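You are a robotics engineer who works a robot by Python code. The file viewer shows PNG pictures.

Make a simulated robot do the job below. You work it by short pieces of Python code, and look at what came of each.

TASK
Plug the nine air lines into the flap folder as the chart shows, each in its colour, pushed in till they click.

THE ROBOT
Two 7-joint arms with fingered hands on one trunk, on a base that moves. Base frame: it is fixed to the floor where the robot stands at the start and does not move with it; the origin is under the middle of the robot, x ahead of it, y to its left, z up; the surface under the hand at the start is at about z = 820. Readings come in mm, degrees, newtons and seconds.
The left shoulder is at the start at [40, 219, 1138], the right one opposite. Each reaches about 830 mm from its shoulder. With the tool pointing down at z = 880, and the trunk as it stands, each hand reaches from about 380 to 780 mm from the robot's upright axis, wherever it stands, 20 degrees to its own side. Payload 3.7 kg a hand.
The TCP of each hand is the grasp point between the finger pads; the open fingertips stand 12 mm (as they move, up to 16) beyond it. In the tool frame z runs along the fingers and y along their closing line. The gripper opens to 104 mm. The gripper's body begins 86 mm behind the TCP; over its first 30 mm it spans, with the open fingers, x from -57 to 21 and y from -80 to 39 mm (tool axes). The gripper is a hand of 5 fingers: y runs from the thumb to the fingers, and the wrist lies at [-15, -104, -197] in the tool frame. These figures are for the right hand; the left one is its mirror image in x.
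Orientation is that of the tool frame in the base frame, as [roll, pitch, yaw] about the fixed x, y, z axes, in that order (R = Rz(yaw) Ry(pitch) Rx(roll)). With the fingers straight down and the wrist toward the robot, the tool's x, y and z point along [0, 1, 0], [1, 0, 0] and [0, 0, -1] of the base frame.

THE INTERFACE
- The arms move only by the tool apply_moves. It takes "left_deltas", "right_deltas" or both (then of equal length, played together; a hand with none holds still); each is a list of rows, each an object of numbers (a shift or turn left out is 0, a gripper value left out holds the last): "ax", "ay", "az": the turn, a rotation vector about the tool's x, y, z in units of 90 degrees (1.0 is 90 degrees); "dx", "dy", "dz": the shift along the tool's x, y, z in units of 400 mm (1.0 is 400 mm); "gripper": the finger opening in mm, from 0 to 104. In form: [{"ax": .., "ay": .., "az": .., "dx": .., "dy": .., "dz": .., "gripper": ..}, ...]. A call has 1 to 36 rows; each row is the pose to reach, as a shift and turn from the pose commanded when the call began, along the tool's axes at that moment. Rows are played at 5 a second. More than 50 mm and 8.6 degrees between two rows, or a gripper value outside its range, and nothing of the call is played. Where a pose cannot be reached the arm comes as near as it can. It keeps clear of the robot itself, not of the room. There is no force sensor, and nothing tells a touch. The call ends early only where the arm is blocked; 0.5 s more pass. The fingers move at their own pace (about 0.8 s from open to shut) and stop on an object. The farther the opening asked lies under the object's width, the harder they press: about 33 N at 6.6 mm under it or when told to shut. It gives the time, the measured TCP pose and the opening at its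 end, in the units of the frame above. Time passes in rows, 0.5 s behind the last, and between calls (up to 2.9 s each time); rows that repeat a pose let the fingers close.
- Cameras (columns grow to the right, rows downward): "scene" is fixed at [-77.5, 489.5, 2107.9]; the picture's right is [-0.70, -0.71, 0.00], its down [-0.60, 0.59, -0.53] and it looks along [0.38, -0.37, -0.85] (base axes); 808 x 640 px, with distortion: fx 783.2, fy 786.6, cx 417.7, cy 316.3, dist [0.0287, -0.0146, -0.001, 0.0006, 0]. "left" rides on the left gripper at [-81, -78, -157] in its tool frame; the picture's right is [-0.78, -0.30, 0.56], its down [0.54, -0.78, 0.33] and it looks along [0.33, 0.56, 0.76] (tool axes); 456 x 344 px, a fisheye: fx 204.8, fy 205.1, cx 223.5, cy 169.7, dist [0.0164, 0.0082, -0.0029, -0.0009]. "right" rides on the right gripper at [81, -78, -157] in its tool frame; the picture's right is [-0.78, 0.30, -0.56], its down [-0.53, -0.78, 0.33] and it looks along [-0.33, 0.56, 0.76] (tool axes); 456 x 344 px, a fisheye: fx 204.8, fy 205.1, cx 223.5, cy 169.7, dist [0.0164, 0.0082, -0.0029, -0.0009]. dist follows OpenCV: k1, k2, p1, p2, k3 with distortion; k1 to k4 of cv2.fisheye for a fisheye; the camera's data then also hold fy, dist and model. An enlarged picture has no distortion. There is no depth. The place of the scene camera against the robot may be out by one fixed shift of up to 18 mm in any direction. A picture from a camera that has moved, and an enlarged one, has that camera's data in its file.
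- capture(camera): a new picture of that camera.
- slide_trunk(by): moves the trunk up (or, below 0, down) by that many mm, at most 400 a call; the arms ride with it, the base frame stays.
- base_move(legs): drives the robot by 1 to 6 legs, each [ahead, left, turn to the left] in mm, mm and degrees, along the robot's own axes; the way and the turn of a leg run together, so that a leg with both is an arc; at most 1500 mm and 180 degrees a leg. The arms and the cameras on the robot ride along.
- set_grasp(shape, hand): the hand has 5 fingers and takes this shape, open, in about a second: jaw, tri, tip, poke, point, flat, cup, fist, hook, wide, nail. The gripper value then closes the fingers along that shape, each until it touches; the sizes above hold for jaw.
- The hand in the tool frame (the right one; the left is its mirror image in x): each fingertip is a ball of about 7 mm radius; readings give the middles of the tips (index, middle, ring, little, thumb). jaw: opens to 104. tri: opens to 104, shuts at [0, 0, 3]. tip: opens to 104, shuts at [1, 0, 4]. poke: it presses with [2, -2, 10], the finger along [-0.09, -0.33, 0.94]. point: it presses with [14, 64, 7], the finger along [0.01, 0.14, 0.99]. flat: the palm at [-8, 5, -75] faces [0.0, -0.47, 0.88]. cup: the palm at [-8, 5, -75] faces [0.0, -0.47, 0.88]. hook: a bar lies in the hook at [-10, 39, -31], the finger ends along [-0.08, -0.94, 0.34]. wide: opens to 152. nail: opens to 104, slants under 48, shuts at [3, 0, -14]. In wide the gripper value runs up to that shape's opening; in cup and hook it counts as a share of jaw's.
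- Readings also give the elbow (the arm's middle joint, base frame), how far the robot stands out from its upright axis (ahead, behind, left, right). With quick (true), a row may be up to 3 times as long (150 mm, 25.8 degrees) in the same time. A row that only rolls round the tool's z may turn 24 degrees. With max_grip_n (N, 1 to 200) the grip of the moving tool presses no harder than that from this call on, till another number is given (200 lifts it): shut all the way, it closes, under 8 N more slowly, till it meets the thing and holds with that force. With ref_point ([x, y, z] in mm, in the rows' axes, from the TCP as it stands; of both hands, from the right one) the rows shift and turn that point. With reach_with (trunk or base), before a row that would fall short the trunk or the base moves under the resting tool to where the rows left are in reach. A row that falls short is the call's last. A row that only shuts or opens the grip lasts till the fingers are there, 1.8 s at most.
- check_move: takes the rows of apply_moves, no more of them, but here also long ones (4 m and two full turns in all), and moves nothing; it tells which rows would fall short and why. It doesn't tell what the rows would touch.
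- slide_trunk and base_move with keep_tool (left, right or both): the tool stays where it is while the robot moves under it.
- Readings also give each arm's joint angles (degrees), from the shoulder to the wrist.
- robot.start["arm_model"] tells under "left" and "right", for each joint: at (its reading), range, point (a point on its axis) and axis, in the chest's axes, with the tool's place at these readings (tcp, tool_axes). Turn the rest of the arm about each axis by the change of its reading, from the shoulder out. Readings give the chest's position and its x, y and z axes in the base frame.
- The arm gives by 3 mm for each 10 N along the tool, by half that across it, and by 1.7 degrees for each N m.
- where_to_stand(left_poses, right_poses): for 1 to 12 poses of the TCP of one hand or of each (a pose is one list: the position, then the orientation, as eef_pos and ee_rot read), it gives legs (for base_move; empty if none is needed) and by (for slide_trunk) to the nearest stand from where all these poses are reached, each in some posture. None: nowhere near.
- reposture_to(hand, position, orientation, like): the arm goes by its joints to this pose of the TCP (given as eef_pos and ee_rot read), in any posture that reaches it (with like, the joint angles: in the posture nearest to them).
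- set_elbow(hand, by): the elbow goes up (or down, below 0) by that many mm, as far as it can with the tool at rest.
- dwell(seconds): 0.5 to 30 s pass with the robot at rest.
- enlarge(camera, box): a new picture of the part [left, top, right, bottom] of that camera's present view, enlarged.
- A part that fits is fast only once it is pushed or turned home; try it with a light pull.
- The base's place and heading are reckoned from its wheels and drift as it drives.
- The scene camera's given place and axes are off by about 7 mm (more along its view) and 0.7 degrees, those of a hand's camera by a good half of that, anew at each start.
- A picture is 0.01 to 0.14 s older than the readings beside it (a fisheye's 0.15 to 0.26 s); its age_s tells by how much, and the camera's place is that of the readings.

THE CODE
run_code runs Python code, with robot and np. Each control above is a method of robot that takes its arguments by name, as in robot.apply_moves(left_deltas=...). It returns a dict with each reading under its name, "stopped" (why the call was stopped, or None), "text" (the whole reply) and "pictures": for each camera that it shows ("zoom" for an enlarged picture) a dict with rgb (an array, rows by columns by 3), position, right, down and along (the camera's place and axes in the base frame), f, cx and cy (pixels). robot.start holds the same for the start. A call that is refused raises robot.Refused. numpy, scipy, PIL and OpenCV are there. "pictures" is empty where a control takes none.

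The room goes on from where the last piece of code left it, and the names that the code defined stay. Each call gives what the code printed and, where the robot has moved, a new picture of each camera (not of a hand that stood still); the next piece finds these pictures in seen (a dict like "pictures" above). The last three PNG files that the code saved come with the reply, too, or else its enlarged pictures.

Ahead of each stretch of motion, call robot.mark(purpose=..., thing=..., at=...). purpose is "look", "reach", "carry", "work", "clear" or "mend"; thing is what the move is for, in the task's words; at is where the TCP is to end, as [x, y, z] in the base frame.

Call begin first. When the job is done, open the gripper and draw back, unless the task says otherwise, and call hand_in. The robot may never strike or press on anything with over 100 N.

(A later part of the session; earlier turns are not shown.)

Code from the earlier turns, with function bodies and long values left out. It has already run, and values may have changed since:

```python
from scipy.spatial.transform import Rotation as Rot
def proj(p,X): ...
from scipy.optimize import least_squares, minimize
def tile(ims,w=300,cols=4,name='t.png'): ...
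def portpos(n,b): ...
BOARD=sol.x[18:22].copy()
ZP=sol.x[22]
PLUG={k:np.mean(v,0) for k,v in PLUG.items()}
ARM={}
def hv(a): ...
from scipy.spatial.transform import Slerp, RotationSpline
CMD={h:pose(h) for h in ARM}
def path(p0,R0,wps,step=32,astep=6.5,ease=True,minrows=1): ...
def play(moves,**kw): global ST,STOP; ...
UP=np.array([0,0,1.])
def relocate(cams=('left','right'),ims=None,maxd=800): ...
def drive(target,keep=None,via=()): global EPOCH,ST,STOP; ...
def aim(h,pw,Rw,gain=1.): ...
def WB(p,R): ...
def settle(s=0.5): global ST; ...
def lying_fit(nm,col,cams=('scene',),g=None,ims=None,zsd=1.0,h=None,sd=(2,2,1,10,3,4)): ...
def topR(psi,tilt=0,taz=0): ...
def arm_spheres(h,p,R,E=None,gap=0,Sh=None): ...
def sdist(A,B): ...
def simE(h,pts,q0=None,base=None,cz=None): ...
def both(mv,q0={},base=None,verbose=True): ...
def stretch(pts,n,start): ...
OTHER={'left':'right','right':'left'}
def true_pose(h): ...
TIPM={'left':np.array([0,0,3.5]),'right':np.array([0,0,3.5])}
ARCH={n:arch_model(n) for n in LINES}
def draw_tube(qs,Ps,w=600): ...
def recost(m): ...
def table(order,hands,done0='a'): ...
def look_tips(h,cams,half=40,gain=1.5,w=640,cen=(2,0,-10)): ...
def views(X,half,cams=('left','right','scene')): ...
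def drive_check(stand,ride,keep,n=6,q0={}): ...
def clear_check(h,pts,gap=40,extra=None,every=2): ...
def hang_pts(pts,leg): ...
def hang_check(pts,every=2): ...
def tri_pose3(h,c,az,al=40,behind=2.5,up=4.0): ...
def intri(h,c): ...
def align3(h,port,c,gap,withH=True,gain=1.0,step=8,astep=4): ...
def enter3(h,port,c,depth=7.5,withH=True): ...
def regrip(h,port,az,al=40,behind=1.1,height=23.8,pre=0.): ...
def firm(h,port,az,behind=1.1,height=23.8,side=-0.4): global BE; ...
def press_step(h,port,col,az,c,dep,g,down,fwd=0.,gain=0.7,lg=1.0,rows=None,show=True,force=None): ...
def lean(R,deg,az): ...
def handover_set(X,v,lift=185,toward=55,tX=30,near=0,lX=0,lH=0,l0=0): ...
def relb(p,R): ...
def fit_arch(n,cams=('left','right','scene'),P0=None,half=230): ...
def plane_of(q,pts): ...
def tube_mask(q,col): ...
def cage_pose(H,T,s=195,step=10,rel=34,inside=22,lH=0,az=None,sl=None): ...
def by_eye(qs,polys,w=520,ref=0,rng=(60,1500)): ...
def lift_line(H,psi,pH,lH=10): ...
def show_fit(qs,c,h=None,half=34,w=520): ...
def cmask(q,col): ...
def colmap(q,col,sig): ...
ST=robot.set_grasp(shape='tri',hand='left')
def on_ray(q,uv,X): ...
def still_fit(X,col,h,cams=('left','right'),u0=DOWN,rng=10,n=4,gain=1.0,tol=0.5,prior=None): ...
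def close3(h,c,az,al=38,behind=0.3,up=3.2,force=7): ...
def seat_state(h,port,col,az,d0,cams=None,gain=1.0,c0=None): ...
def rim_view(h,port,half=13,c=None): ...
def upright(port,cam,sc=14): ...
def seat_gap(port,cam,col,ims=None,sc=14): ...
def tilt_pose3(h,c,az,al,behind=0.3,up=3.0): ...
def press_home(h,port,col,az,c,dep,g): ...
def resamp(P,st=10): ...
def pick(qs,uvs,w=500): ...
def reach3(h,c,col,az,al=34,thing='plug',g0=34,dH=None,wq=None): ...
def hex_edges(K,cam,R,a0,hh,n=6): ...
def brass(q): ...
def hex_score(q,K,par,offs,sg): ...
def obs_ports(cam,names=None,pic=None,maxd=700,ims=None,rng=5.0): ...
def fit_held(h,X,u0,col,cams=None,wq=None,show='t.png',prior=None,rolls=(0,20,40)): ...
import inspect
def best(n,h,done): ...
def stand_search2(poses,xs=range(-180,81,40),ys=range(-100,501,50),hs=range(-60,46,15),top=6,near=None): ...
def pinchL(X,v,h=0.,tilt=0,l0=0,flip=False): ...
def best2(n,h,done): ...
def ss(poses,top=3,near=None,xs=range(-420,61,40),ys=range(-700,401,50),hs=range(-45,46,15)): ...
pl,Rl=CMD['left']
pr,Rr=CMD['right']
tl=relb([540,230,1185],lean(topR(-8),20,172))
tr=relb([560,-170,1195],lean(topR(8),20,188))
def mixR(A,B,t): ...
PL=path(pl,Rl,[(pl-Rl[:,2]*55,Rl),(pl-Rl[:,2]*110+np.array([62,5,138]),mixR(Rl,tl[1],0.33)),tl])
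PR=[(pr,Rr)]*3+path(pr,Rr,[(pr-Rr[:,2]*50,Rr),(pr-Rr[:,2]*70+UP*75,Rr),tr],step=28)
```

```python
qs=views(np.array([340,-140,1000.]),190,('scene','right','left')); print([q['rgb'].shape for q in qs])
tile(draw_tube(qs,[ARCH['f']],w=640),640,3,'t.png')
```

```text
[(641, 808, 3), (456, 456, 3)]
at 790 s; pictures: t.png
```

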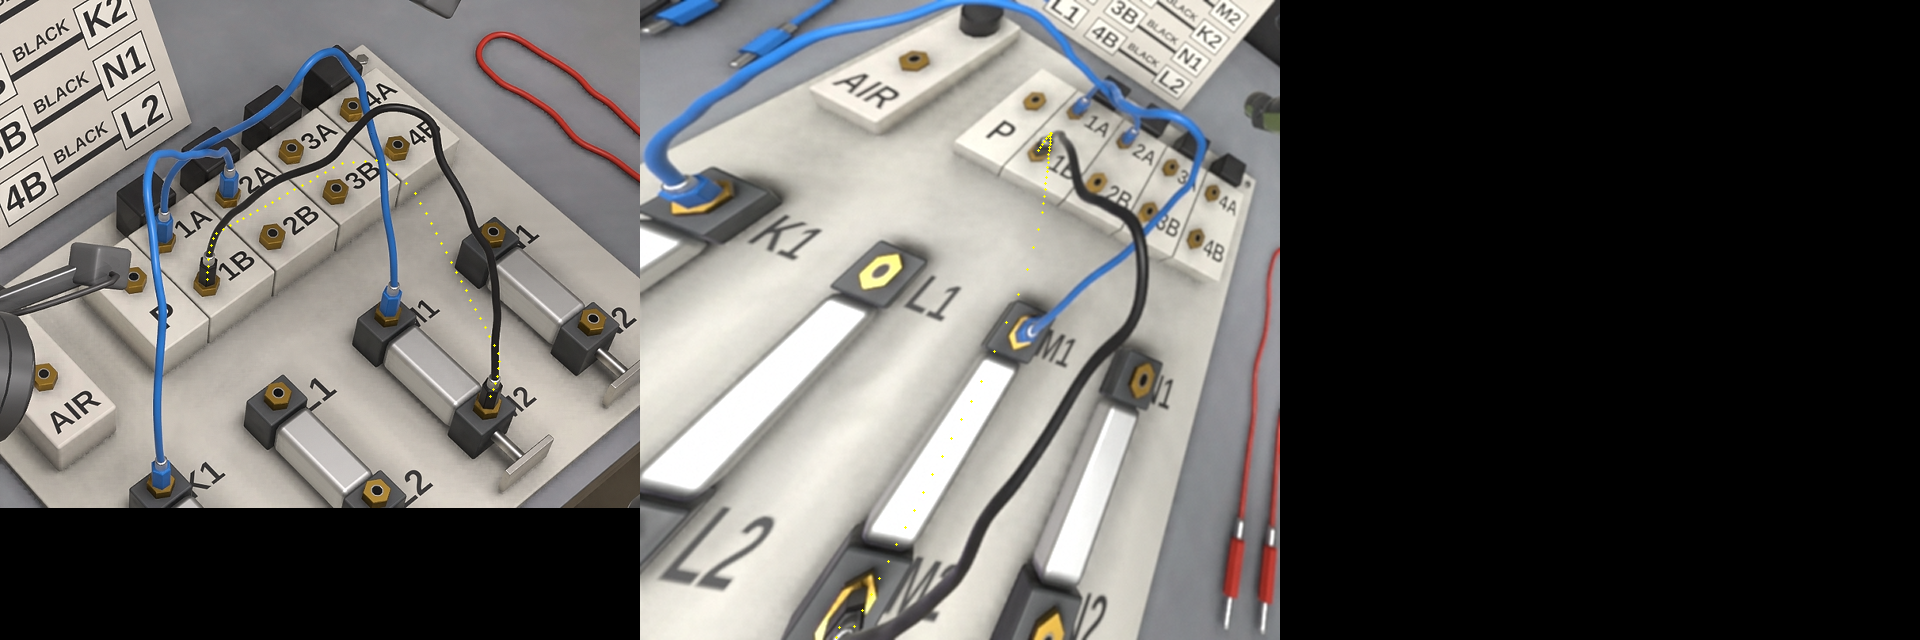

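```python
pf=by_eye(qs,[[(209,255),(218,225),(245,198),(285,181),(325,160),(350,128),(375,110),(405,108),(430,125),(445,160),(465,200),(488,245),(496,300),(495,370)],
              [(1060,138),(1072,165),(1085,192),(1120,203),(1138,225),(1141,280),(1132,325),(1095,365),(1060,425),(1020,475),(985,525),(962,575),(915,610),(865,635)]],w=640)
print(pf.round())
pe=by_eye(qs,[[(165,205),(170,172),(195,148),(240,130),(280,98),(305,65),(333,52),(355,70),(367,115),(383,170),(388,230),(391,285)],
              [(1085,98),(1100,90),(1130,108),(1160,117),(1188,118),(1198,145),(1193,180),(1165,215),(1135,250),(1090,282),(1040,322)]],w=640)
print(pe.round())
pa=by_eye(qs,[[(231,165),(222,153),(195,155),(165,154),(150,170),(150,210),(158,260),(162,310),(157,390),(161,455)],
              [(1133,122),(1125,100),(1100,82),(1075,62),(1045,22),(1000,3),(940,8),(870,25),(790,48),(730,82),(685,115),(655,150),(675,185)]],w=640)
print(pa.round())
```

```text
[[ 447. -140.  887.    1.]
 [ 434. -132.  951.    9.]
 [ 412. -134. 1007.    5.]
 [ 389. -150. 1035.    1.]
 [ 368. -166. 1064.    0.]
 [ 355. -171. 1109.    0.]
 [ 351. -192. 1114.    1.]
 [ 334. -202. 1122.    0.]
 [ 319. -215. 1106.    0.]
 [ 299. -211. 1088.    0.]
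 [ 274. -208. 1068.    0.]
 [ 243. -201. 1050.    0.]
 [ 226. -205.  992.    0.]
 [ 207. -200.  920.   14.]]
[[ 490. -131.  923.    1.]
 [ 492. -137.  960.   10.]
 [ 520. -197.  911.   12.]
 [ 457. -177. 1009.    0.]
 [ 419. -171. 1086.    0.]
 [ 418. -194. 1105.    0.]
 [ 381. -173. 1167.    0.]
 [ 396. -226. 1091.    1.]
 [ 387. -240. 1035.    0.]
 [ 362. -237.  992.    0.]
 [ 334. -216.  961.    0.]
 [ 318. -212.  906.    0.]]
[[ 368.  -59. 1159.    0.]
 [ 475. -179.  962.    0.]
 [ 465. -135. 1009.    0.]
 [ 437.  -70. 1097.    0.]
 [ 434.  -53. 1096.    0.]
 [ 414.  -32. 1089.    1.]
 [ 387.  -13. 1076.    1.]
 [ 366.    4. 1053.    1.]
 [ 347.   26.  994.    1.]
 [ 333.   34.  924.    1.]]
at 790 s; pictures: none, as the robot has not moved
```

```python
print(ARCH['e'][::4].round())
PP=lambda p:portpos(p,BOARD)
ARCH['f']=resamp([PP('1B'),PP('1B')+UP*36,(430,-128,960),(412,-134,1007),(389,-150,1035),(368,-166,1064),(358,-175,1098),(351,-192,1114),(334,-202,1120),(319,-212,1106),(299,-211,1088),(274,-208,1068),(243,-203,1045),(224,-203,992),(203,-197,935),PP('M2')+UP*30,PP('M2')])
ARCH['e']=resamp([PP('1A'),PP('1A')+UP*36,(485,-138,965),(457,-165,1020),(425,-175,1080),(415,-198,1108),(402,-222,1105),(394,-230,1080),(382,-236,1035),(358,-231,995),(330,-214,961),PP('M1')+UP*38,PP('M1')])
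ARCH['a']=resamp([PP('2A'),PP('2A')+UP*38,(477,-182,962),(465,-135,1009),(450,-100,1060),(437,-70,1097),(434,-53,1098),(414,-32,1089),(387,-13,1076),(366,4,1053),(347,26,994),PP('K1')+UP*40,PP('K1')])
for m in 'aef': recost(m)
table('b','l','aef'); table('b','r','aef'); table('h','r','aef'); table('h','l','aef')
tile(draw_tube(qs,[ARCH[m] for m in 'aef'],w=640),640,2,'t.png')
```

```text
[[ 488. -128.  884.]
 [ 488. -128.  924.]
 [ 485. -129.  961.]
 [ 474. -137.  994.]
 [ 455. -147. 1029.]
 [ 425. -156. 1070.]
 [ 416. -180. 1103.]
 [ 408. -213. 1112.]
 [ 393. -227. 1084.]
 [ 376. -227. 1050.]
 [ 356. -221. 1023.]
 [ 342. -212. 1004.]
 [ 323. -207.  966.]
 [ 311. -205.  914.]]
b 2B left hang 2.5 80:43 90:17 100:19 110:42 120:54 130:30 140:5 150:1 160:1 170:0 180:0 190:0 200:5 210:4
b K2 left hang 0.0 80:0 90:0 100:0 110:0 120:0 130:0 140:0 150:0 160:0 170:0 180:0 190:0 200:0 210:0
b 2B right hang 2.5 150:4 160:12 170:3 180:2 190:1 200:0 210:0 220:0 230:0 240:0 250:0 260:0 270:0 280:0
b K2 right hang 0.0 150:0 160:0 170:0 180:0 190:0 200:0 210:0 220:0 230:0 240:0 250:1 260:3 270:1 280:1
h 3B right hang 0.0 150:1 160:0 170:0 180:0 190:0 200:0 210:0 220:0 230:0 240:0 250:0 260:0 270:0 280:0
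h N1 right hang 0.0 150:0 160:0 170:0 180:0 190:0 200:0 210:0 220:0 230:0 240:0 250:0 260:0 270:0 280:0
h 3B left hang 0.0 80:18 90:7 100:5 110:5 120:6 130:3 140:1 150:1 160:0 170:2 180:4 190:6 200:4 210:0
h N1 left hang 0.0 80:10 90:5 100:5 110:2 120:0 130:1 140:2 150:1 160:0 170:0 180:0 190:0 200:0 210:0
at 790 s; pictures: t.png
```

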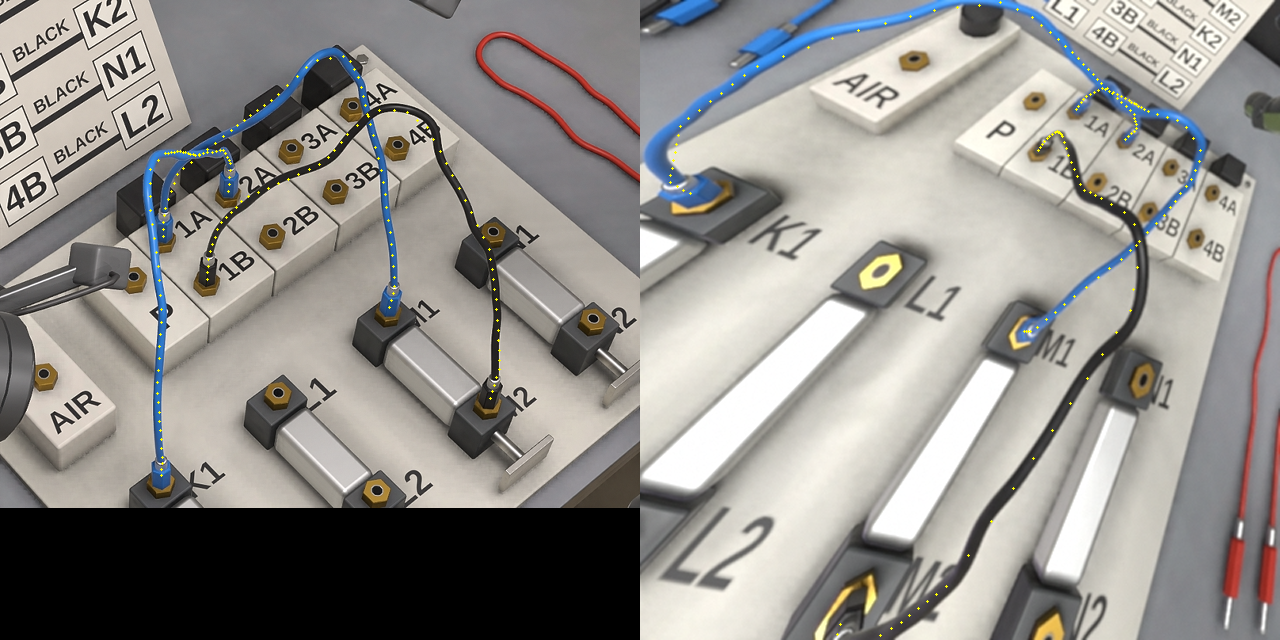

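```python
def rotab(R,d,deg): return Rot.from_rotvec(np.array(d)/np.linalg.norm(d)*np.radians(deg)).as_matrix()@R
def hset2(X,v,drag=0,side=0,yaw=0,phi=0,tX=30,lX=0,t0=0,lift=185,tA=None):
    H=OTHER[X]; P=hv(v[2]); sg=-1 if X=='left' else 1; C=np.array([v[0],v[1],ZP]); N=-hv(v[2]+sg*90)
    C1=C+UP*lift+P*drag+N*side; Ap=C-P*(255-max(drag+90,0)/2); d=C1-Ap; az=np.degrees(np.arctan2(d[1],d[0])); P1=hv(az); psi=az+sg*90
    R1=lean(topR(psi+yaw,tX,az+yaw),lX,psi+yaw+180)
    dt=P1*np.cos(np.radians(47))+UP*np.sin(np.radians(47)); RH=rotab(topR(psi,13,az+180),dt,phi); XH=C1-P1*165-UP*130
    return [pinchL(X,v,0,t0),(X,C1-R1@TIPM[X],R1),(H,XH+RH[:,2]*18,RH)]
best_=[]
for drag in (60,140,220):
  for yaw in (0,25):
    for phi in (0,25,-25):
      for t0 in (0,15):
        hs_=hset2('right',PLUG['kA2'],drag,0,yaw,phi,t0=t0)
        o=stand_search2(hs_,xs=range(-260,41,50),ys=range(200,651,75),hs=range(-30,46,15),top=0,near=(-110,0))
        if o: best_.append((round(o[0][0]),drag,yaw,phi,t0,o[0][1],o[0][2],round(sdist(arm_spheres(*hs_[1],None,14),arm_spheres(*hs_[2],None,44))[0])))
best_.sort(key=lambda b:-b[0])
for b in best_[:14]: print(b)
```

```text
(13, 220, 25, 25, 0, (40, 200, 30), [16, 19, 27], 99)
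(11, 220, 0, 0, 15, (-10, 275, 15), [14, 17, 19], 105)
(11, 220, 0, 25, 0, (40, 200, 30), [16, 14, 27], 93)
(11, 220, 0, 25, 15, (-10, 275, 15), [14, 17, 37], 93)
(6, 220, 25, 0, 15, (-10, 275, 15), [14, 9, 19], 112)
(6, 220, 25, 25, 15, (-10, 275, 15), [14, 9, 37], 99)
(5, 220, 0, 0, 0, (40, 200, 30), [16, 14, 8], 105)
(5, 220, 25, 0, 0, (40, 200, 30), [16, 19, 8], 112)
(3, 140, 0, 25, 15, (40, 200, 15), [5, 8, 24], 93)
(3, 220, 0, -25, 15, (40, 200, 15), [5, 5, 26], 115)
(3, 220, 25, -25, 15, (40, 200, 15), [5, 12, 26], 119)
at 790 s; pictures: none, as the robot has not moved
```

```python
def cageR(H,d,phi,rel=34):
    """d: the tube's direction toward the held plug; phi: turn about it"""
    az=np.degrees(np.arctan2(d[1],d[0])); sl=np.degrees(np.arcsin(d[2])); psi=az-90 if H=='right' else az+90
    return rotab(topR(psi,sl-rel,az+180),d,phi)
def hset3(X,v,C1,psiX,tX=20,t0=0,azT=None,sl=65,phi=0,lX=0):
    H=OTHER[X]; sg=-1 if X=='left' else 1; azP=psiX-sg*90; R1=lean(topR(psiX,tX,azP),lX,psiX+180); azT=azP if azT is None else azT
    d=hv(azT)*np.cos(np.radians(sl))+UP*np.sin(np.radians(sl)); XH=np.array(C1)-hv(azP)*80-hv(azT)*55-UP*150; RH=cageR(H,d,phi)
    return [pinchL(X,v,0,t0),(X,np.array(C1)-R1@TIPM[X],R1),(H,XH+RH[:,2]*18,RH)]
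best_=[]
for nm in ('kA1','kA2'):
 for C1 in ((470,270,1065),(400,290,1065)):
  for psiX in (-50,-25):
    for phi in (0,30):
      for t0 in (0,18):
        hs_=hset3('right',PLUG[nm],C1,psiX,t0=t0,azT=psiX-90-25,phi=phi,lX=10)
        o=stand_search2(hs_,xs=range(-210,41,50),ys=range(200,576,75),hs=range(-15,46,15),top=0,near=(-110,0))
        if o: best_.append((round(o[0][0]),nm,C1,psiX,phi,t0,o[0][1],o[0][2],round(sdist(arm_spheres(*hs_[1],None,14),arm_spheres(*hs_[2],None,44))[0])))
best_.sort(key=lambda b:-b[0])
for b in best_[:14]: print(b)
```

```text
(21, 'kA1', (470, 270, 1065), -25, 30, 18, (-110, 500, 0), [26, 36, 26], 124)
(17, 'kA1', (400, 290, 1065), -25, 30, 18, (-110, 575, 0), [33, 23, 27], 124)
(17, 'kA2', (470, 270, 1065), -25, 30, 18, (-110, 500, 0), [22, 36, 26], 124)
(17, 'kA2', (400, 290, 1065), -25, 30, 18, (-110, 575, 0), [33, 23, 27], 124)
(15, 'kA1', (400, 290, 1065), -25, 0, 18, (-110, 500, 0), [26, 20, 24], 138)
(15, 'kA2', (400, 290, 1065), -25, 0, 18, (-110, 500, 0), [22, 20, 24], 138)
(13, 'kA1', (470, 270, 1065), -25, 30, 0, (-60, 350, 15), [21, 17, 31], 124)
(12, 'kA1', (470, 270, 1065), -25, 0, 0, (-10, 275, 15), [17, 15, 24], 138)
(10, 'kA1', (400, 290, 1065), -50, 30, 0, (-60, 350, 15), [21, 14, 19], 124)
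(10, 'kA1', (400, 290, 1065), -50, 30, 18, (-60, 350, 15), [17, 14, 19], 124)
(10, 'kA2', (400, 290, 1065), -50, 30, 18, (-60, 350, 15), [17, 14, 19], 124)
(9, 'kA1', (470, 270, 1065), -25, 0, 18, (-10, 200, 15), [11, 26, 17], 138)
(9, 'kA2', (470, 270, 1065), -25, 0, 18, (-10, 275, 15), [12, 15, 24], 138)
(9, 'kA2', (470, 270, 1065), -25, 30, 0, (-10, 200, 30), [11, 14, 28], 124)
at 790 s; pictures: none, as the robot has not moved
```

```python
drive_check((-110,495,0),{h:CMD[h] for h in ARM},{})
print({k:ST[k] for k in ST if 'stand' in k or 'out' in k})
robot.mark(purpose='reach',thing='black line for 2B-K2',at=[583,316,862])
ST=robot.set_grasp(shape='tip',hand='left')
drive((-110,495,0))
```

```text
[-110.    8.   -4.] left [ 446.  195. 1185.] m 36 arch -225 st 314 right [ 436. -205. 1195.] m 41 arch -64 st 302 arms 220
[-110.  105.   -3.] left [ 443.  301. 1185.] m 36 arch -318 st 366 right [ 439. -100. 1195.] m 41 arch -84 st 310 arms 220
[-110.  202.   -3.] left [ 440.  407. 1185.] m 36 arch -409 st 428 right [ 442.    6. 1195.] m 41 arch -89 st 288 arms 220
[-110.  300.   -2.] left [ 437.  512. 1185.] m 36 arch -496 st 505 right [ 445.  112. 1195.] m 41 arch -155 st 293 arms 220
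[-110.  398.   -1.] left [ 434.  618. 1185.] m 36 arch -588 st 591 right [ 448.  218. 1195.] m 41 arch -242 st 329 arms 220
[-110.  495.    0.] left [ 431.  724. 1185.] m 36 arch -683 st 684 right [ 451.  324. 1195.] m 41 arch -271 st 382 arms 220
{"left joints allow a turn about the tool's z of": [120.0, -150.0], "right joints allow a turn about the tool's z of": [140.0, -120.0], 'stands out': [598.0, 366.0, 530.0, 501.0]}
legs [[-19.5, 490.8, 4.6]] now [-111.6  493.8    0.8] stopped None t 794.7 [('left', [425.0, 730.0, 1185.0]), ('right', [447.0, 334.0, 1194.0])]
at 795 s; pictures: scene, right, left
```

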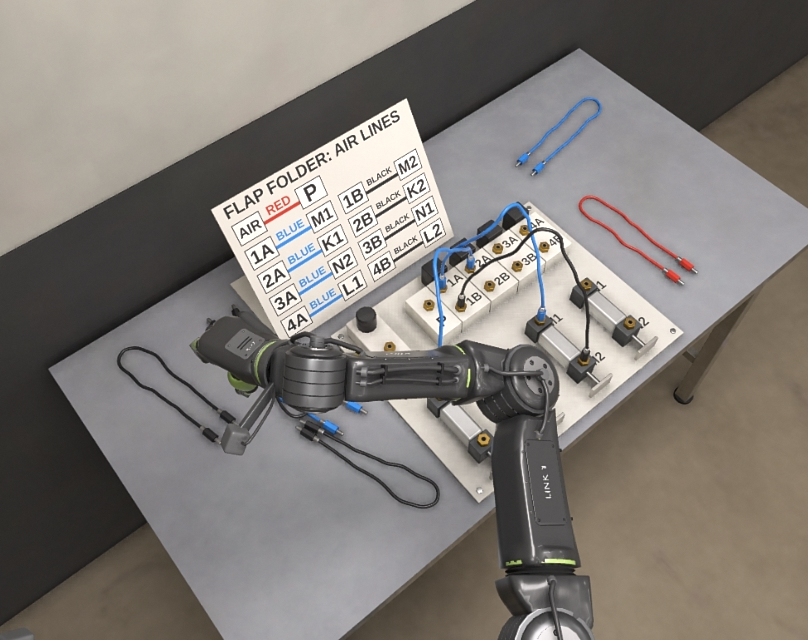

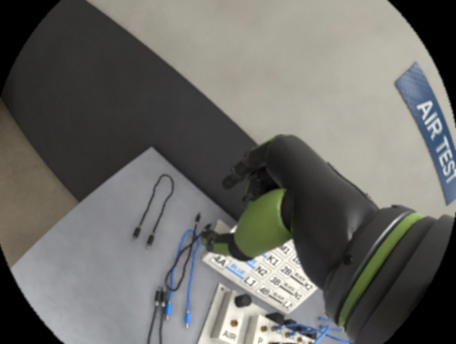

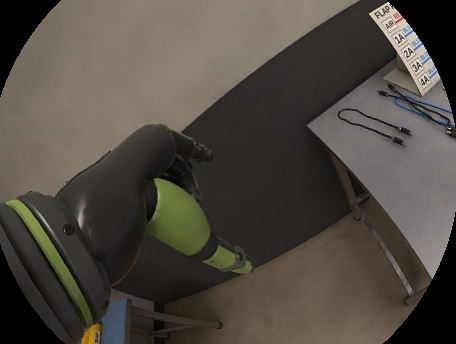

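```python
ob=relocate(('right',),maxd=900)
ims=[]
sv={k:PLUG[k].copy() for k in ('kA1','kA2','bLA1')}
for nm in sv:
    for cam in ('right','left'):
        try: lying_fit(nm+cam,'blue' if nm[0]=='b' else 'black',cams=(cam,),g=sv[nm],ims=ims,sd=(4,4,1,10,3,4))
        except Exception as e: print(nm,cam,e)
print(sv); tile(ims,400,4,'t.png')
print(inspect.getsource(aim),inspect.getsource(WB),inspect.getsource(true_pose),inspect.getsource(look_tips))
```

```text
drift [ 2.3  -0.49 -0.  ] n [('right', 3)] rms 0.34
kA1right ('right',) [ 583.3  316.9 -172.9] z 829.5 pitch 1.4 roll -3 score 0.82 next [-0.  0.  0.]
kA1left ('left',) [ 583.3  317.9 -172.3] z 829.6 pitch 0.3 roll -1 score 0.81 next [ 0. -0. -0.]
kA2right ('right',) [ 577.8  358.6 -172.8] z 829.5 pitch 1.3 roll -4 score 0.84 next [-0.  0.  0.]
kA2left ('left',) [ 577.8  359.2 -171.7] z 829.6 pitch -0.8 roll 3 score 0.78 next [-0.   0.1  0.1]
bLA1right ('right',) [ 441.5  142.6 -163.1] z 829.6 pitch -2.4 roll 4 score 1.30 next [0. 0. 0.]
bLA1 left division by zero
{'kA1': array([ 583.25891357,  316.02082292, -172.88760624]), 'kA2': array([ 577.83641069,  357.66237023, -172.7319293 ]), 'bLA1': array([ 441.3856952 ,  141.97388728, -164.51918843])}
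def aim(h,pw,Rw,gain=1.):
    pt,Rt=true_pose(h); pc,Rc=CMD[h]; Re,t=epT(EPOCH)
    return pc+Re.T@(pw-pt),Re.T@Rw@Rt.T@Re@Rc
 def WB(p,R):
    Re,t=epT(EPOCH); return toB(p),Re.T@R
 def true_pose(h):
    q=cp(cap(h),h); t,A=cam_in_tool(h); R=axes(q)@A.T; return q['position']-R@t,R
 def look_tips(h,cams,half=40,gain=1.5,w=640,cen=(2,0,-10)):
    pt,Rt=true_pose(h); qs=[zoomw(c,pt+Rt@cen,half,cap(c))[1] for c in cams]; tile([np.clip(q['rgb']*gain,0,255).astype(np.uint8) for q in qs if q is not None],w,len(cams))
at 795 s; pictures: t.png
```

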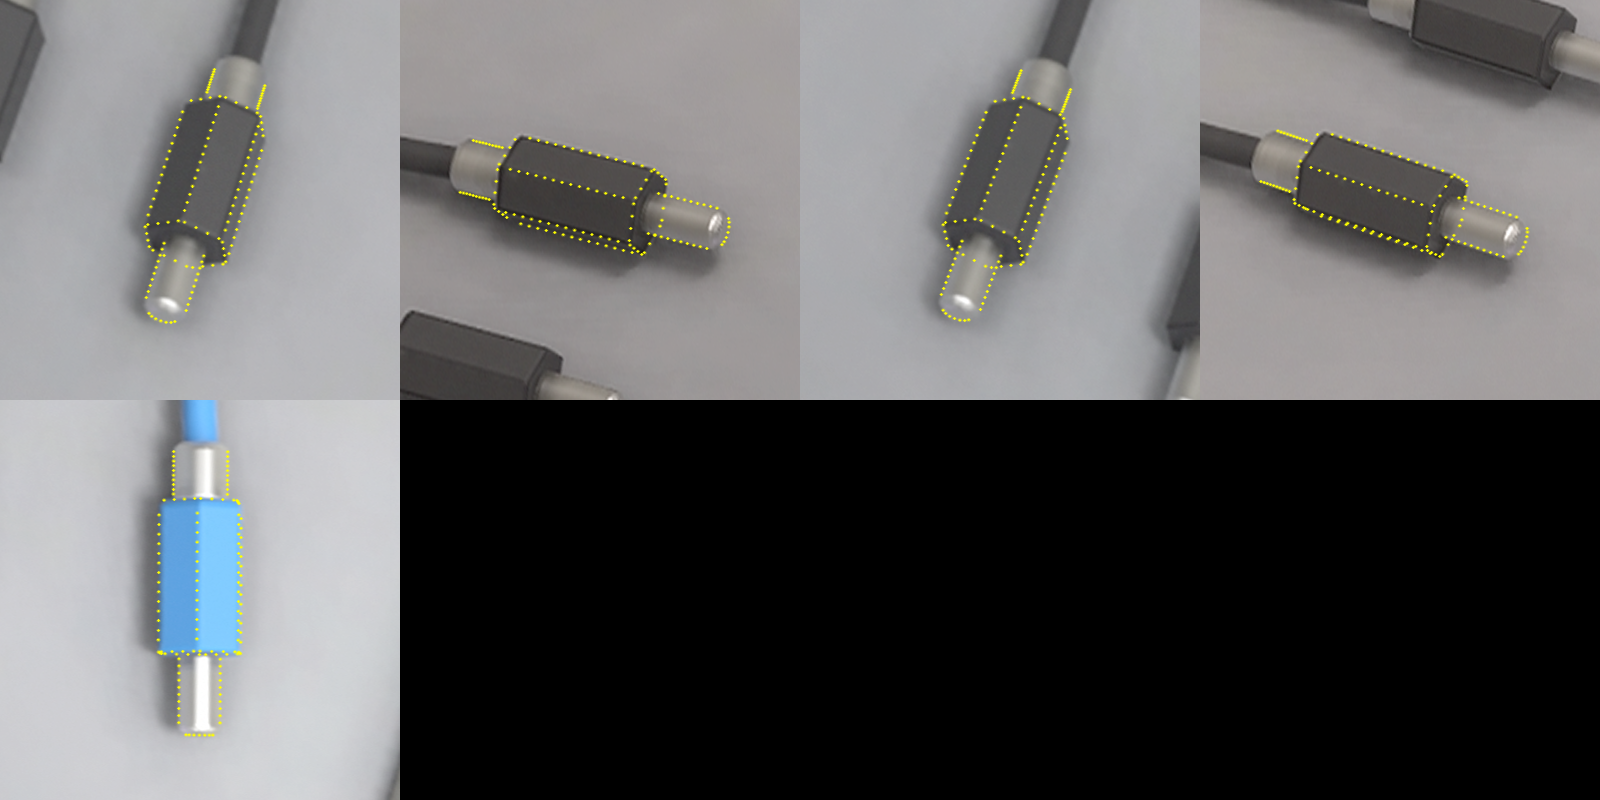

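```python
v=np.array([583.3,316.6,-172.8]); X,H='right','left'
hs_=hset3(X,v,(470,270,1065),-25,t0=16,azT=-140,phi=30,lX=10)
print([(h,p.round()) for h,p,R in hs_]); print(hs_[2][2].round(2))
pre=WB(*pinchL(X,v,28,16)[1:])
PR=path(*CMD[X],[(pre[0]+np.array([-25,0,90]),mixR(CMD[X][1],pre[1],0.9)),pre])
RHc=hs_[2][2]; wait=WB(hs_[2][1]-RHc[:,2]*90+np.array([-10,110,50]),RHc)
PL=path(*CMD[H],[wait]); PL=stretch(PL,len(PR),CMD[H])
q1=both({'left':PL,'right':PR}); clear_check('right',PR); clear_check('left',PL); print([round(o[2]) for o in simE('right',PR)],[round(o[2]) for o in simE('left',PL)],wait[0].round())
up=WB(*hs_[1][1:]); P2=path(*pre,[(pre[0]+np.array([-10,0,60]),pre[1]),up])
both({'left':[wait],'right':P2},q1); print([round(o[2]) for o in simE('right',P2,q1['right'])])
```

```text
[('right', array([582., 316., 833.])), ('right', array([ 469.,  269., 1068.])), ('left', array([545., 367., 900.]))]
[[ 0.42  0.9  -0.05]
 [ 0.72 -0.37 -0.58]
 [-0.55  0.21 -0.81]]
left 18 rows; min margin 28 end 46 jump 4 q [75, 23, -55, 66, 86, -55, 15] elbow [ 215.  831. 1063.]
right 18 rows; min margin 23 end 28 jump 7 q [88, 6, -108, 40, 63, -84, 129] elbow [ 249.  271. 1109.]
  arms gap 66 at row 17 spheres [0, 23] end 66
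right (tube, chart/knob, lowest): [(-182, 364, 1126), (-177, 332, 1123), (-181, 299, 1100), (-186, 264, 1064), (-193, 232, 1024), (-203, 203, 982), (-210, 175, 937), (-215, 146, 880), (-224, 132, 850)]
left (tube, chart/knob, lowest): [(-678, 666, 1078), (-663, 629, 1066), (-649, 592, 1054), (-624, 556, 1042), (-600, 520, 1031), (-576, 484, 1020), (-554, 449, 1011), (-537, 420, 1005), (-529, 406, 1003)]
[32, 29, 25, 25, 24, 23, 23, 23, 23, 23, 24, 25, 26, 26, 27, 29, 30, 28] [28, 29, 31, 33, 36, 38, 40, 43, 45, 47, 50, 52, 54, 52, 50, 48, 47, 46] [ 537.  530. 1023.]
left 1 rows; min margin 46 end 46 jump 0 q [75, 23, -55, 66, 86, -55, 15] elbow [ 215.  831. 1063.]
right 13 rows; min margin 26 end 36 jump 9 q [116, 55, -105, 108, 62, -66, 91] elbow [ 116.   33. 1210.]
  arms gap 71 at row 0 spheres [0, 23] end 225
[30, 27, 26, 28, 30, 33, 34, 35, 37, 40, 40, 37, 36]
at 795 s; pictures: none, as the robot has not moved
```

```python
wait=(wait[0]+np.array([-15,25,0]),wait[1]); PL=stretch(path(*CMD[H],[wait]),len(PR),CMD[H])
robot.mark(purpose='reach',thing='black plug',at=pre[0].tolist())
play({'left':(PL,44),'right':(PR,27)}); settle(0.5)
ims=[]
for cam in ('right','left'):
    try: lying_fit('kA1'+cam,'black',cams=(cam,),g=v,ims=ims,h='right' if cam=='right' else None)
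    except Exception as e: print(cam,e)
tile(ims,500,2,'t.png'); pt,Rt=true_pose('right'); print(pt+Rt@TIPM['right'])
```

```text
t 798.9 stopped None
left [ 524.9  556.3 1023.4] err [2.6 0.9 0.1] [-0.  -0.2  0.1] gap 42.0 tips [0.0, 29.0, 3.9] [-0.7, -29.9, 3.1] q [70, 26, -46, 72, 82, -60, 16] elbow [200.9, 845.5, 1040.6] cz 1127.9
right [577.6 319.1 859.7] err [-2.5  2.1 -1.2] [0.2 0.2 0.1] gap 27.2 tips [-0.4, 21.4, 4.4] [-0.2, -21.5, 3.1] q [77, 6, -76, 41, 32, -93, 122] elbow [242.4, 266.3, 1063.7] cz 1127.9
kA1right ('right',) [ 584.5  317.1 -172.6] z 829.1 pitch 0.4 roll -6 score 0.86 next [0.  0.  0.1]
kA1left ('left',) [ 585.6  316.9 -171.5] z 829.4 pitch -0.6 roll 3 score 0.65 next [0. 0. 0.]
[581.62423111 317.6737777  856.54946142]
at 799 s; pictures: scene, right, left, t.png
```

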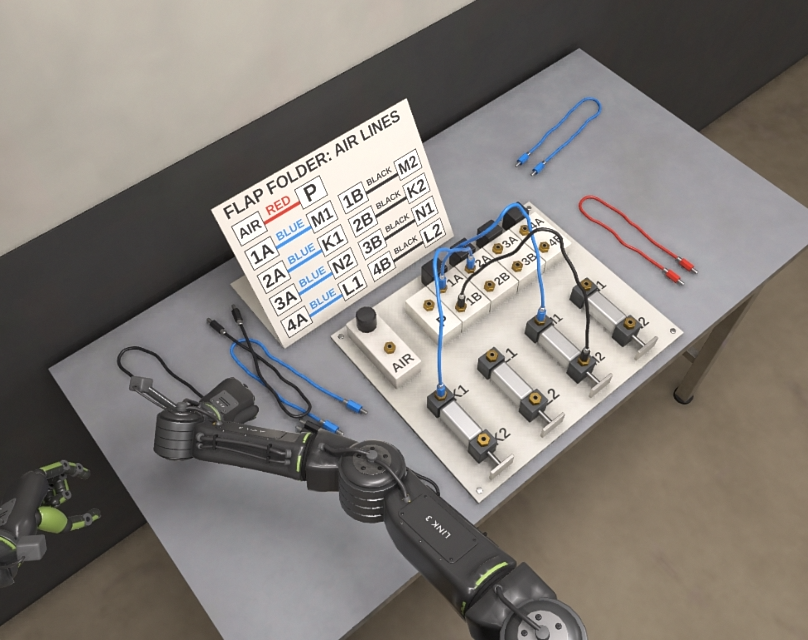

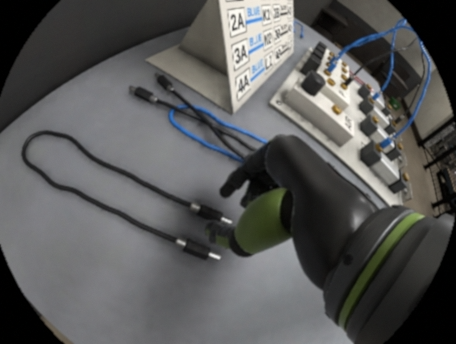

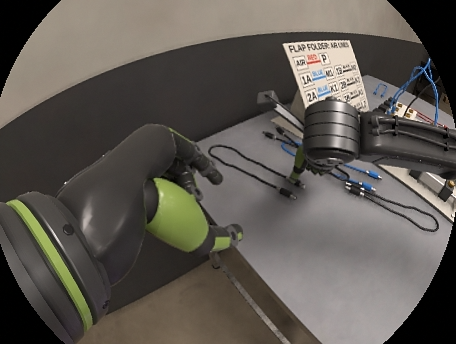

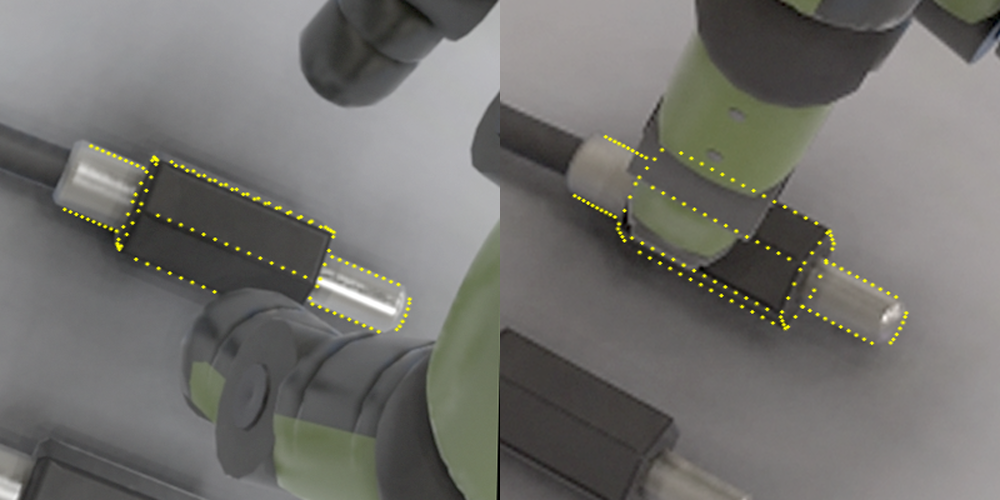

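```python
v=np.array([584.3,317.1,-172.6]); t=aim(X,*pinchL(X,v,-0.4,16)[1:]); pts=path(*CMD[X],[t],step=10)
robot.mark(purpose='reach',thing='black plug',at=t[0].tolist())
play({X:(pts+[t,t],[None]*len(pts)+[20,0])},max_grip_n=12)
look_tips(X,('right','left'),half=36,gain=1.3,w=500,cen=(0,0,0))
```

```text
t 802.3 stopped None
right [582.4 317.5 833.7] err [-0.3  1.   0.2] [ 0.1 -0.1 -0.2] gap 12.4 tips [1.1, 10.0, 2.9] [-0.5, -13.5, 1.6] q [75, 4, -76, 36, 31, -89, 122] elbow [239.5, 277.8, 1051.3] cz 1127.9
at 802 s; pictures: scene, right, t.png
```

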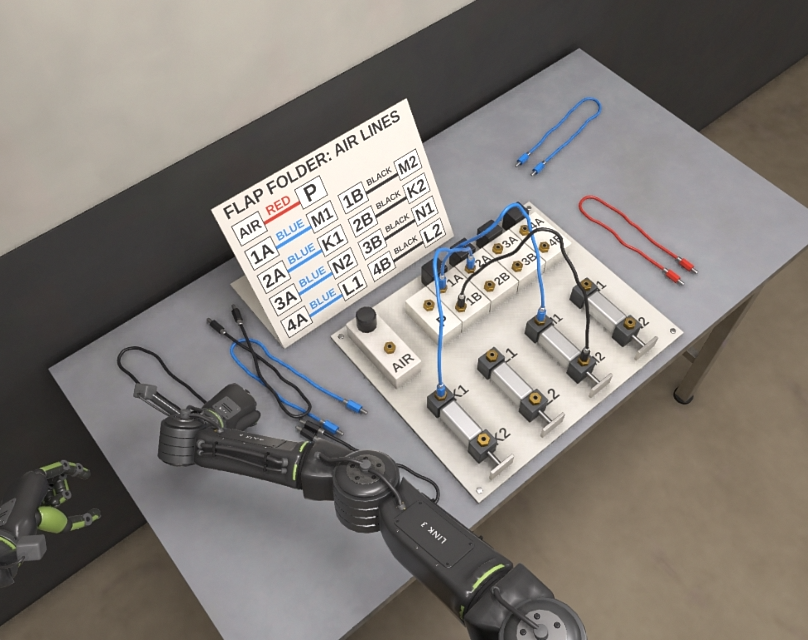

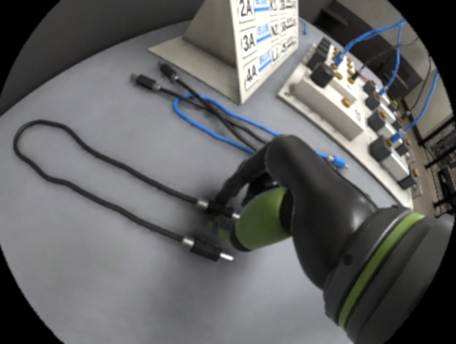

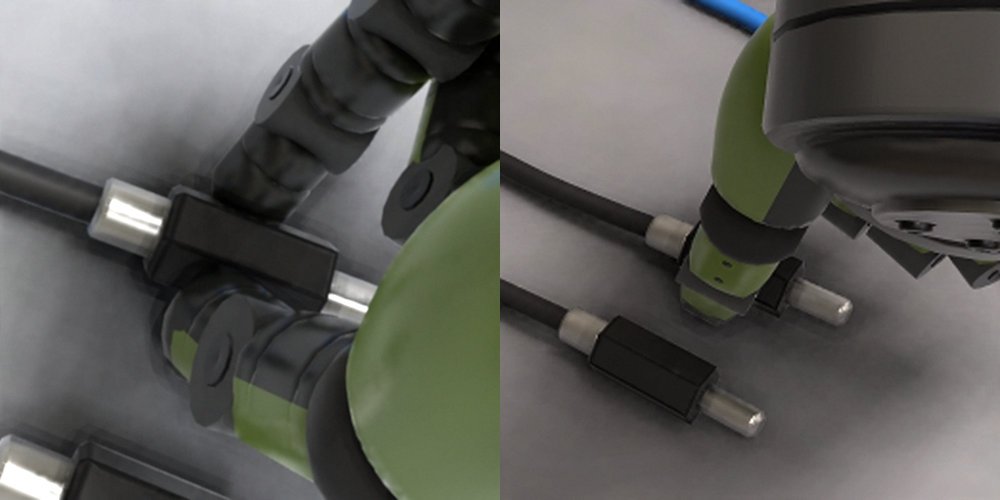

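```python
pc,Rc=CMD[X]; up=WB(*hs_[1][1:])
P2=[(pc+UP*3,Rc),(pc+UP*10,Rc)]+path(pc+UP*10,Rc,[(pc+np.array([-10,0,70]),Rc),up],step=26)
both({X:P2})
robot.mark(purpose='carry',thing='black line to the left hand',at=up[0].tolist())
play({X:(P2,None)}); settle(0.6)
pt,Rt=true_pose(X); qs=views(pt+np.array([70,70,-110]),190,('left','right','scene')); tile([q['rgb'] for q in qs],640,3,'t.png')
```

```text
right 15 rows; min margin 17 end 36 jump 10 q [105, 56, -91, 108, 58, -72, 88] elbow [ 124.   31. 1180.]
  arms gap 81 at row 1 spheres [0, 23] end 245
t 805.8 stopped None
right [ 464.   270.6 1068. ] err [-2.7  0.9 -0.2] [0.2 0.2 0.1] gap 12.9 tips [1.3, 9.6, 3.3] [2.3, -12.2, 2.1] q [88, 54, -67, 108, 53, -82, 81] elbow [135.2, 37.8, 1126.1] cz 1125.3
at 808 s; pictures: scene, right, t.png
```

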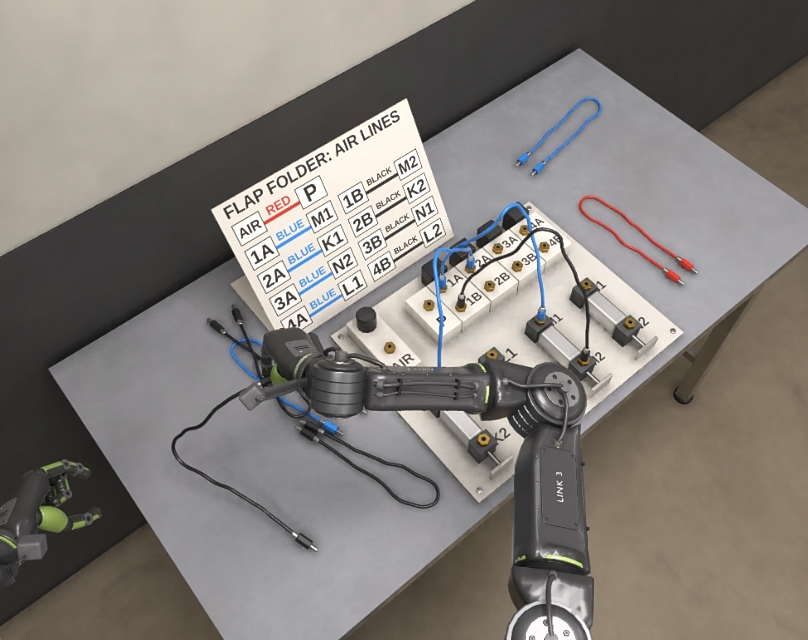

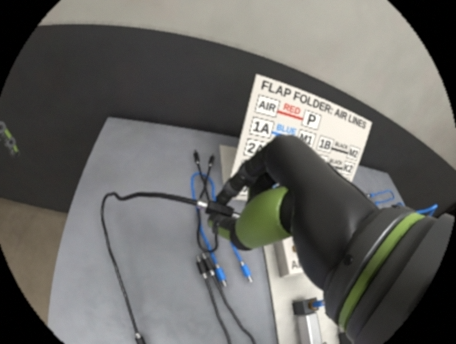

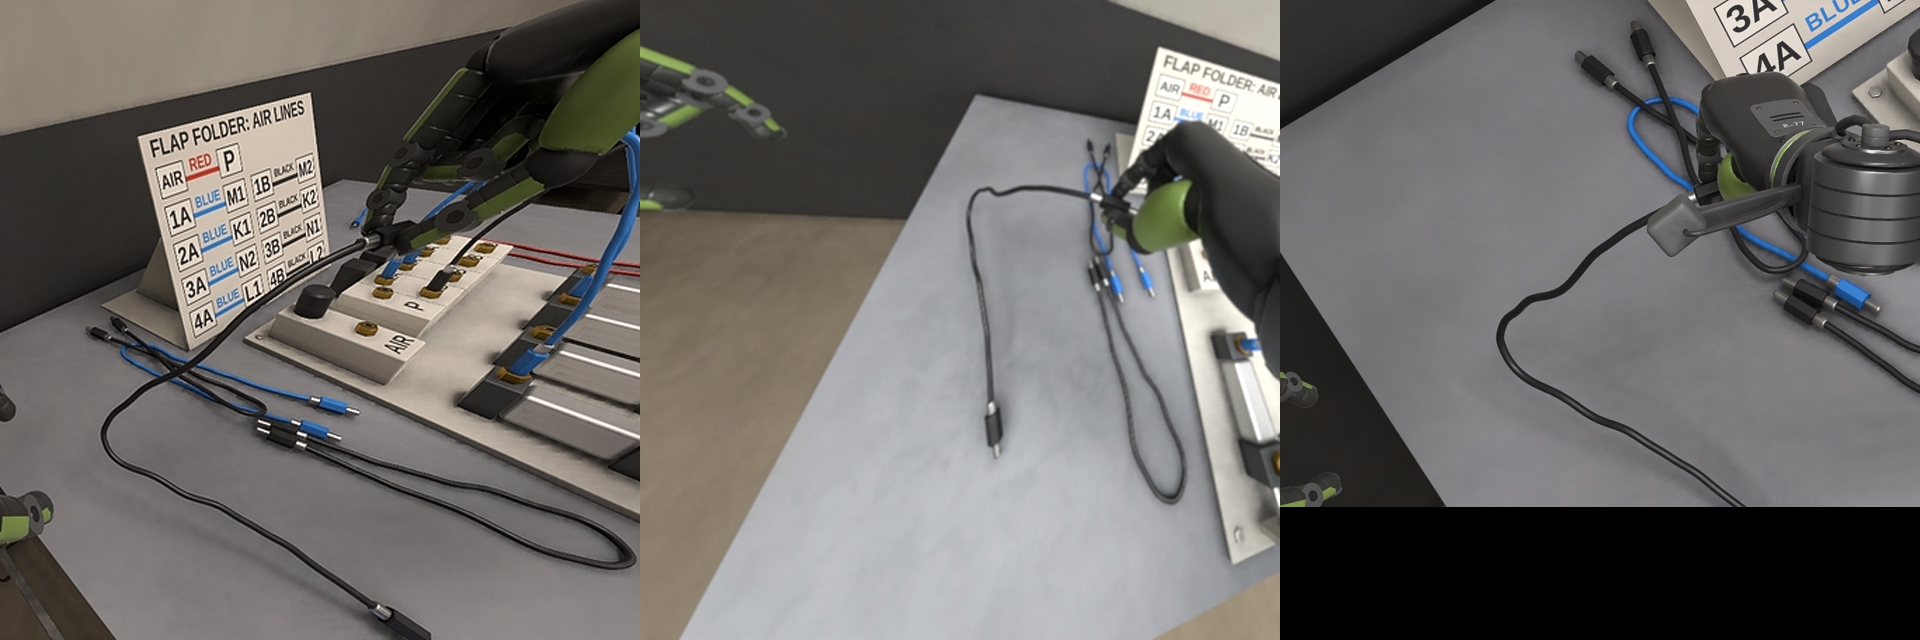

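```python
pl0=[(362,244),(330,260),(295,282),(265,302),(238,318),(215,345),(190,368),(165,380),(140,390),(115,412),(104,435),(110,457),(130,470),(155,477),(185,498),(225,512),(290,548),(335,580),(372,606)]
pl1=[(1092,196),(1060,190),(1030,187),(1005,194),(995,193),(988,188),(976,193),(969,212),(971,245),(980,285),(986,330),(990,400)]
pl2=[(1695,190),(1650,212),(1610,242),(1585,262),(1568,287),(1550,296),(1528,300),(1508,315),(1500,337),(1510,362),(1530,378),(1560,388),(1595,417),(1635,432),(1680,464),(1740,503)]
T=by_eye(qs,[pl0,pl1,pl2],w=640); L=np.r_[0,np.cumsum(np.linalg.norm(np.diff(T[:,:3],axis=0),axis=1))]; print(np.c_[T,L].round())
T2=by_eye(qs,[pl0,pl1,pl2],w=640,ref=2); print(T2.round())
```

```text
[[ 476.  288. 1062.    2.    0.]
 [ 486.  302. 1053.    1.   19.]
 [ 491.  343. 1051.    0.   61.]
 [ 502.  344. 1032.    2.   83.]
 [ 517.  338. 1011.    4.  110.]
 [ 520.  359.  995.    1.  136.]
 [ 526.  376.  977.    3.  162.]
 [ 540.  385.  961.    2.  185.]
 [ 556.  395.  945.    3.  209.]
 [ 571.  406.  913.    1.  247.]
 [ 571.  421.  890.    1.  274.]
 [ 556.  426.  872.    2.  297.]
 [ 535.  421.  868.    3.  320.]
 [ 512.  414.  873.    5.  344.]
 [ 483.  406.  862.    2.  376.]
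 [ 452.  393.  863.    3.  409.]
 [ 401.  379.  855.    2.  463.]
 [ 367.  372.  844.    4.  500.]
 [ 342.  372.  844.   28.  524.]]
[[ 571.  240.  884.    8.]
 [ 498.  304. 1036.    1.]
 [ 488.  340. 1055.    1.]
 [ 519.  353.  998.    1.]
 [ 527.  369.  971.    5.]
 [ 508.  387. 1012.    4.]
 [ 547.  394.  956.    1.]
 [ 570.  408.  914.    1.]
 [ 571.  420.  893.    2.]
 [ 559.  426.  876.    2.]
 [ 541.  422.  871.    2.]
 [ 515.  412.  878.    9.]
 [ 485.  406.  864.    2.]
 [ 455.  392.  866.    6.]
 [ 416.  383.  858.    1.]
 [ 367.  369.  845.    8.]]
at 808 s; pictures: none, as the robot has not moved
```

```python
from scipy.interpolate import CubicSpline
def curve_fit3(qs,polys,P0,w=640,nk=14,wsm=0.05):
    P0=resamp(P0,2); K0=P0[np.linspace(0,len(P0)-1,nk).astype(int)]; tt=np.linspace(0,1,160); Bm=CubicSpline(np.linspace(0,1,nk),np.eye(nk),bc_type='natural')(tt)
    U=[None if p is None else (np.array(p,float)-[w*i,0])*q['rgb'].shape[1]/w for i,(q,p) in enumerate(zip(qs,polys))]
    def f(x):
        K=x.reshape(nk,3); X=Bm@K; r=[]
        for q,u in zip(qs,U):
            if u is None: continue
            uv=proj(q,X); a,b=uv[:-1],uv[1:]; d=b-a; s=np.clip(((u[:,None]-a)*d).sum(2)/((d*d).sum(1)+1e-9),0,1); e=np.linalg.norm(u[:,None]-(a+s[...,None]*d),axis=2); k=e.argmin(1)
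            r.append(e.min(1)*np.linalg.norm(X[k]-q['position'],axis=1)/q['f'])
        L=np.linalg.norm(np.diff(K,axis=0),axis=1)
        return np.concatenate(r+[wsm*np.diff(K,2,axis=0).ravel(),0.2*(L-L.mean()),0.3*(K[0]-K0[0]),0.05*(K[-1]-K0[-1])])
    s=least_squares(f,K0.ravel(),loss='soft_l1',f_scale=2,max_nfev=80); n=sum(len(u) for u in U if u is not None); print('rms',np.sqrt(np.mean(s.fun[:n]**2)).round(2))
    return resamp(Bm@s.x.reshape(nk,3),10)
P0=[(476,288,1062),(490,315,1052),(505,345,1028),(526,376,977),(556,395,945),(571,406,913),(571,421,890),(556,426,872),(512,414,868),(452,393,860),(401,379,852),(350,368,836)]
T=curve_fit3(qs,[pl0,pl1,pl2],P0); print(T[::2].round(),len(T))
tile(draw_tube(qs,[T],w=640),640,3,'t.png')
```

```text
rms 1.19
[[ 475.  278. 1062.]
 [ 483.  295. 1056.]
 [ 491.  312. 1049.]
 [ 497.  329. 1040.]
 [ 506.  340. 1027.]
 [ 516.  346. 1011.]
 [ 521.  356.  994.]
 [ 524.  369.  980.]
 [ 534.  380.  966.]
 [ 547.  388.  953.]
 [ 559.  397.  940.]
 [ 566.  407.  924.]
 [ 570.  416.  907.]
 [ 568.  423.  888.]
 [ 557.  426.  873.]
 [ 538.  422.  872.]
 [ 519.  416.  874.]
 [ 500.  411.  870.]
 [ 481.  406.  865.]
 [ 463.  398.  863.]
 [ 445.  390.  864.]
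 [ 425.  386.  862.]
 [ 407.  381.  857.]
 [ 390.  374.  848.]
 [ 372.  369.  841.]
 [ 352.  368.  839.]] 52
at 808 s; pictures: t.png
```

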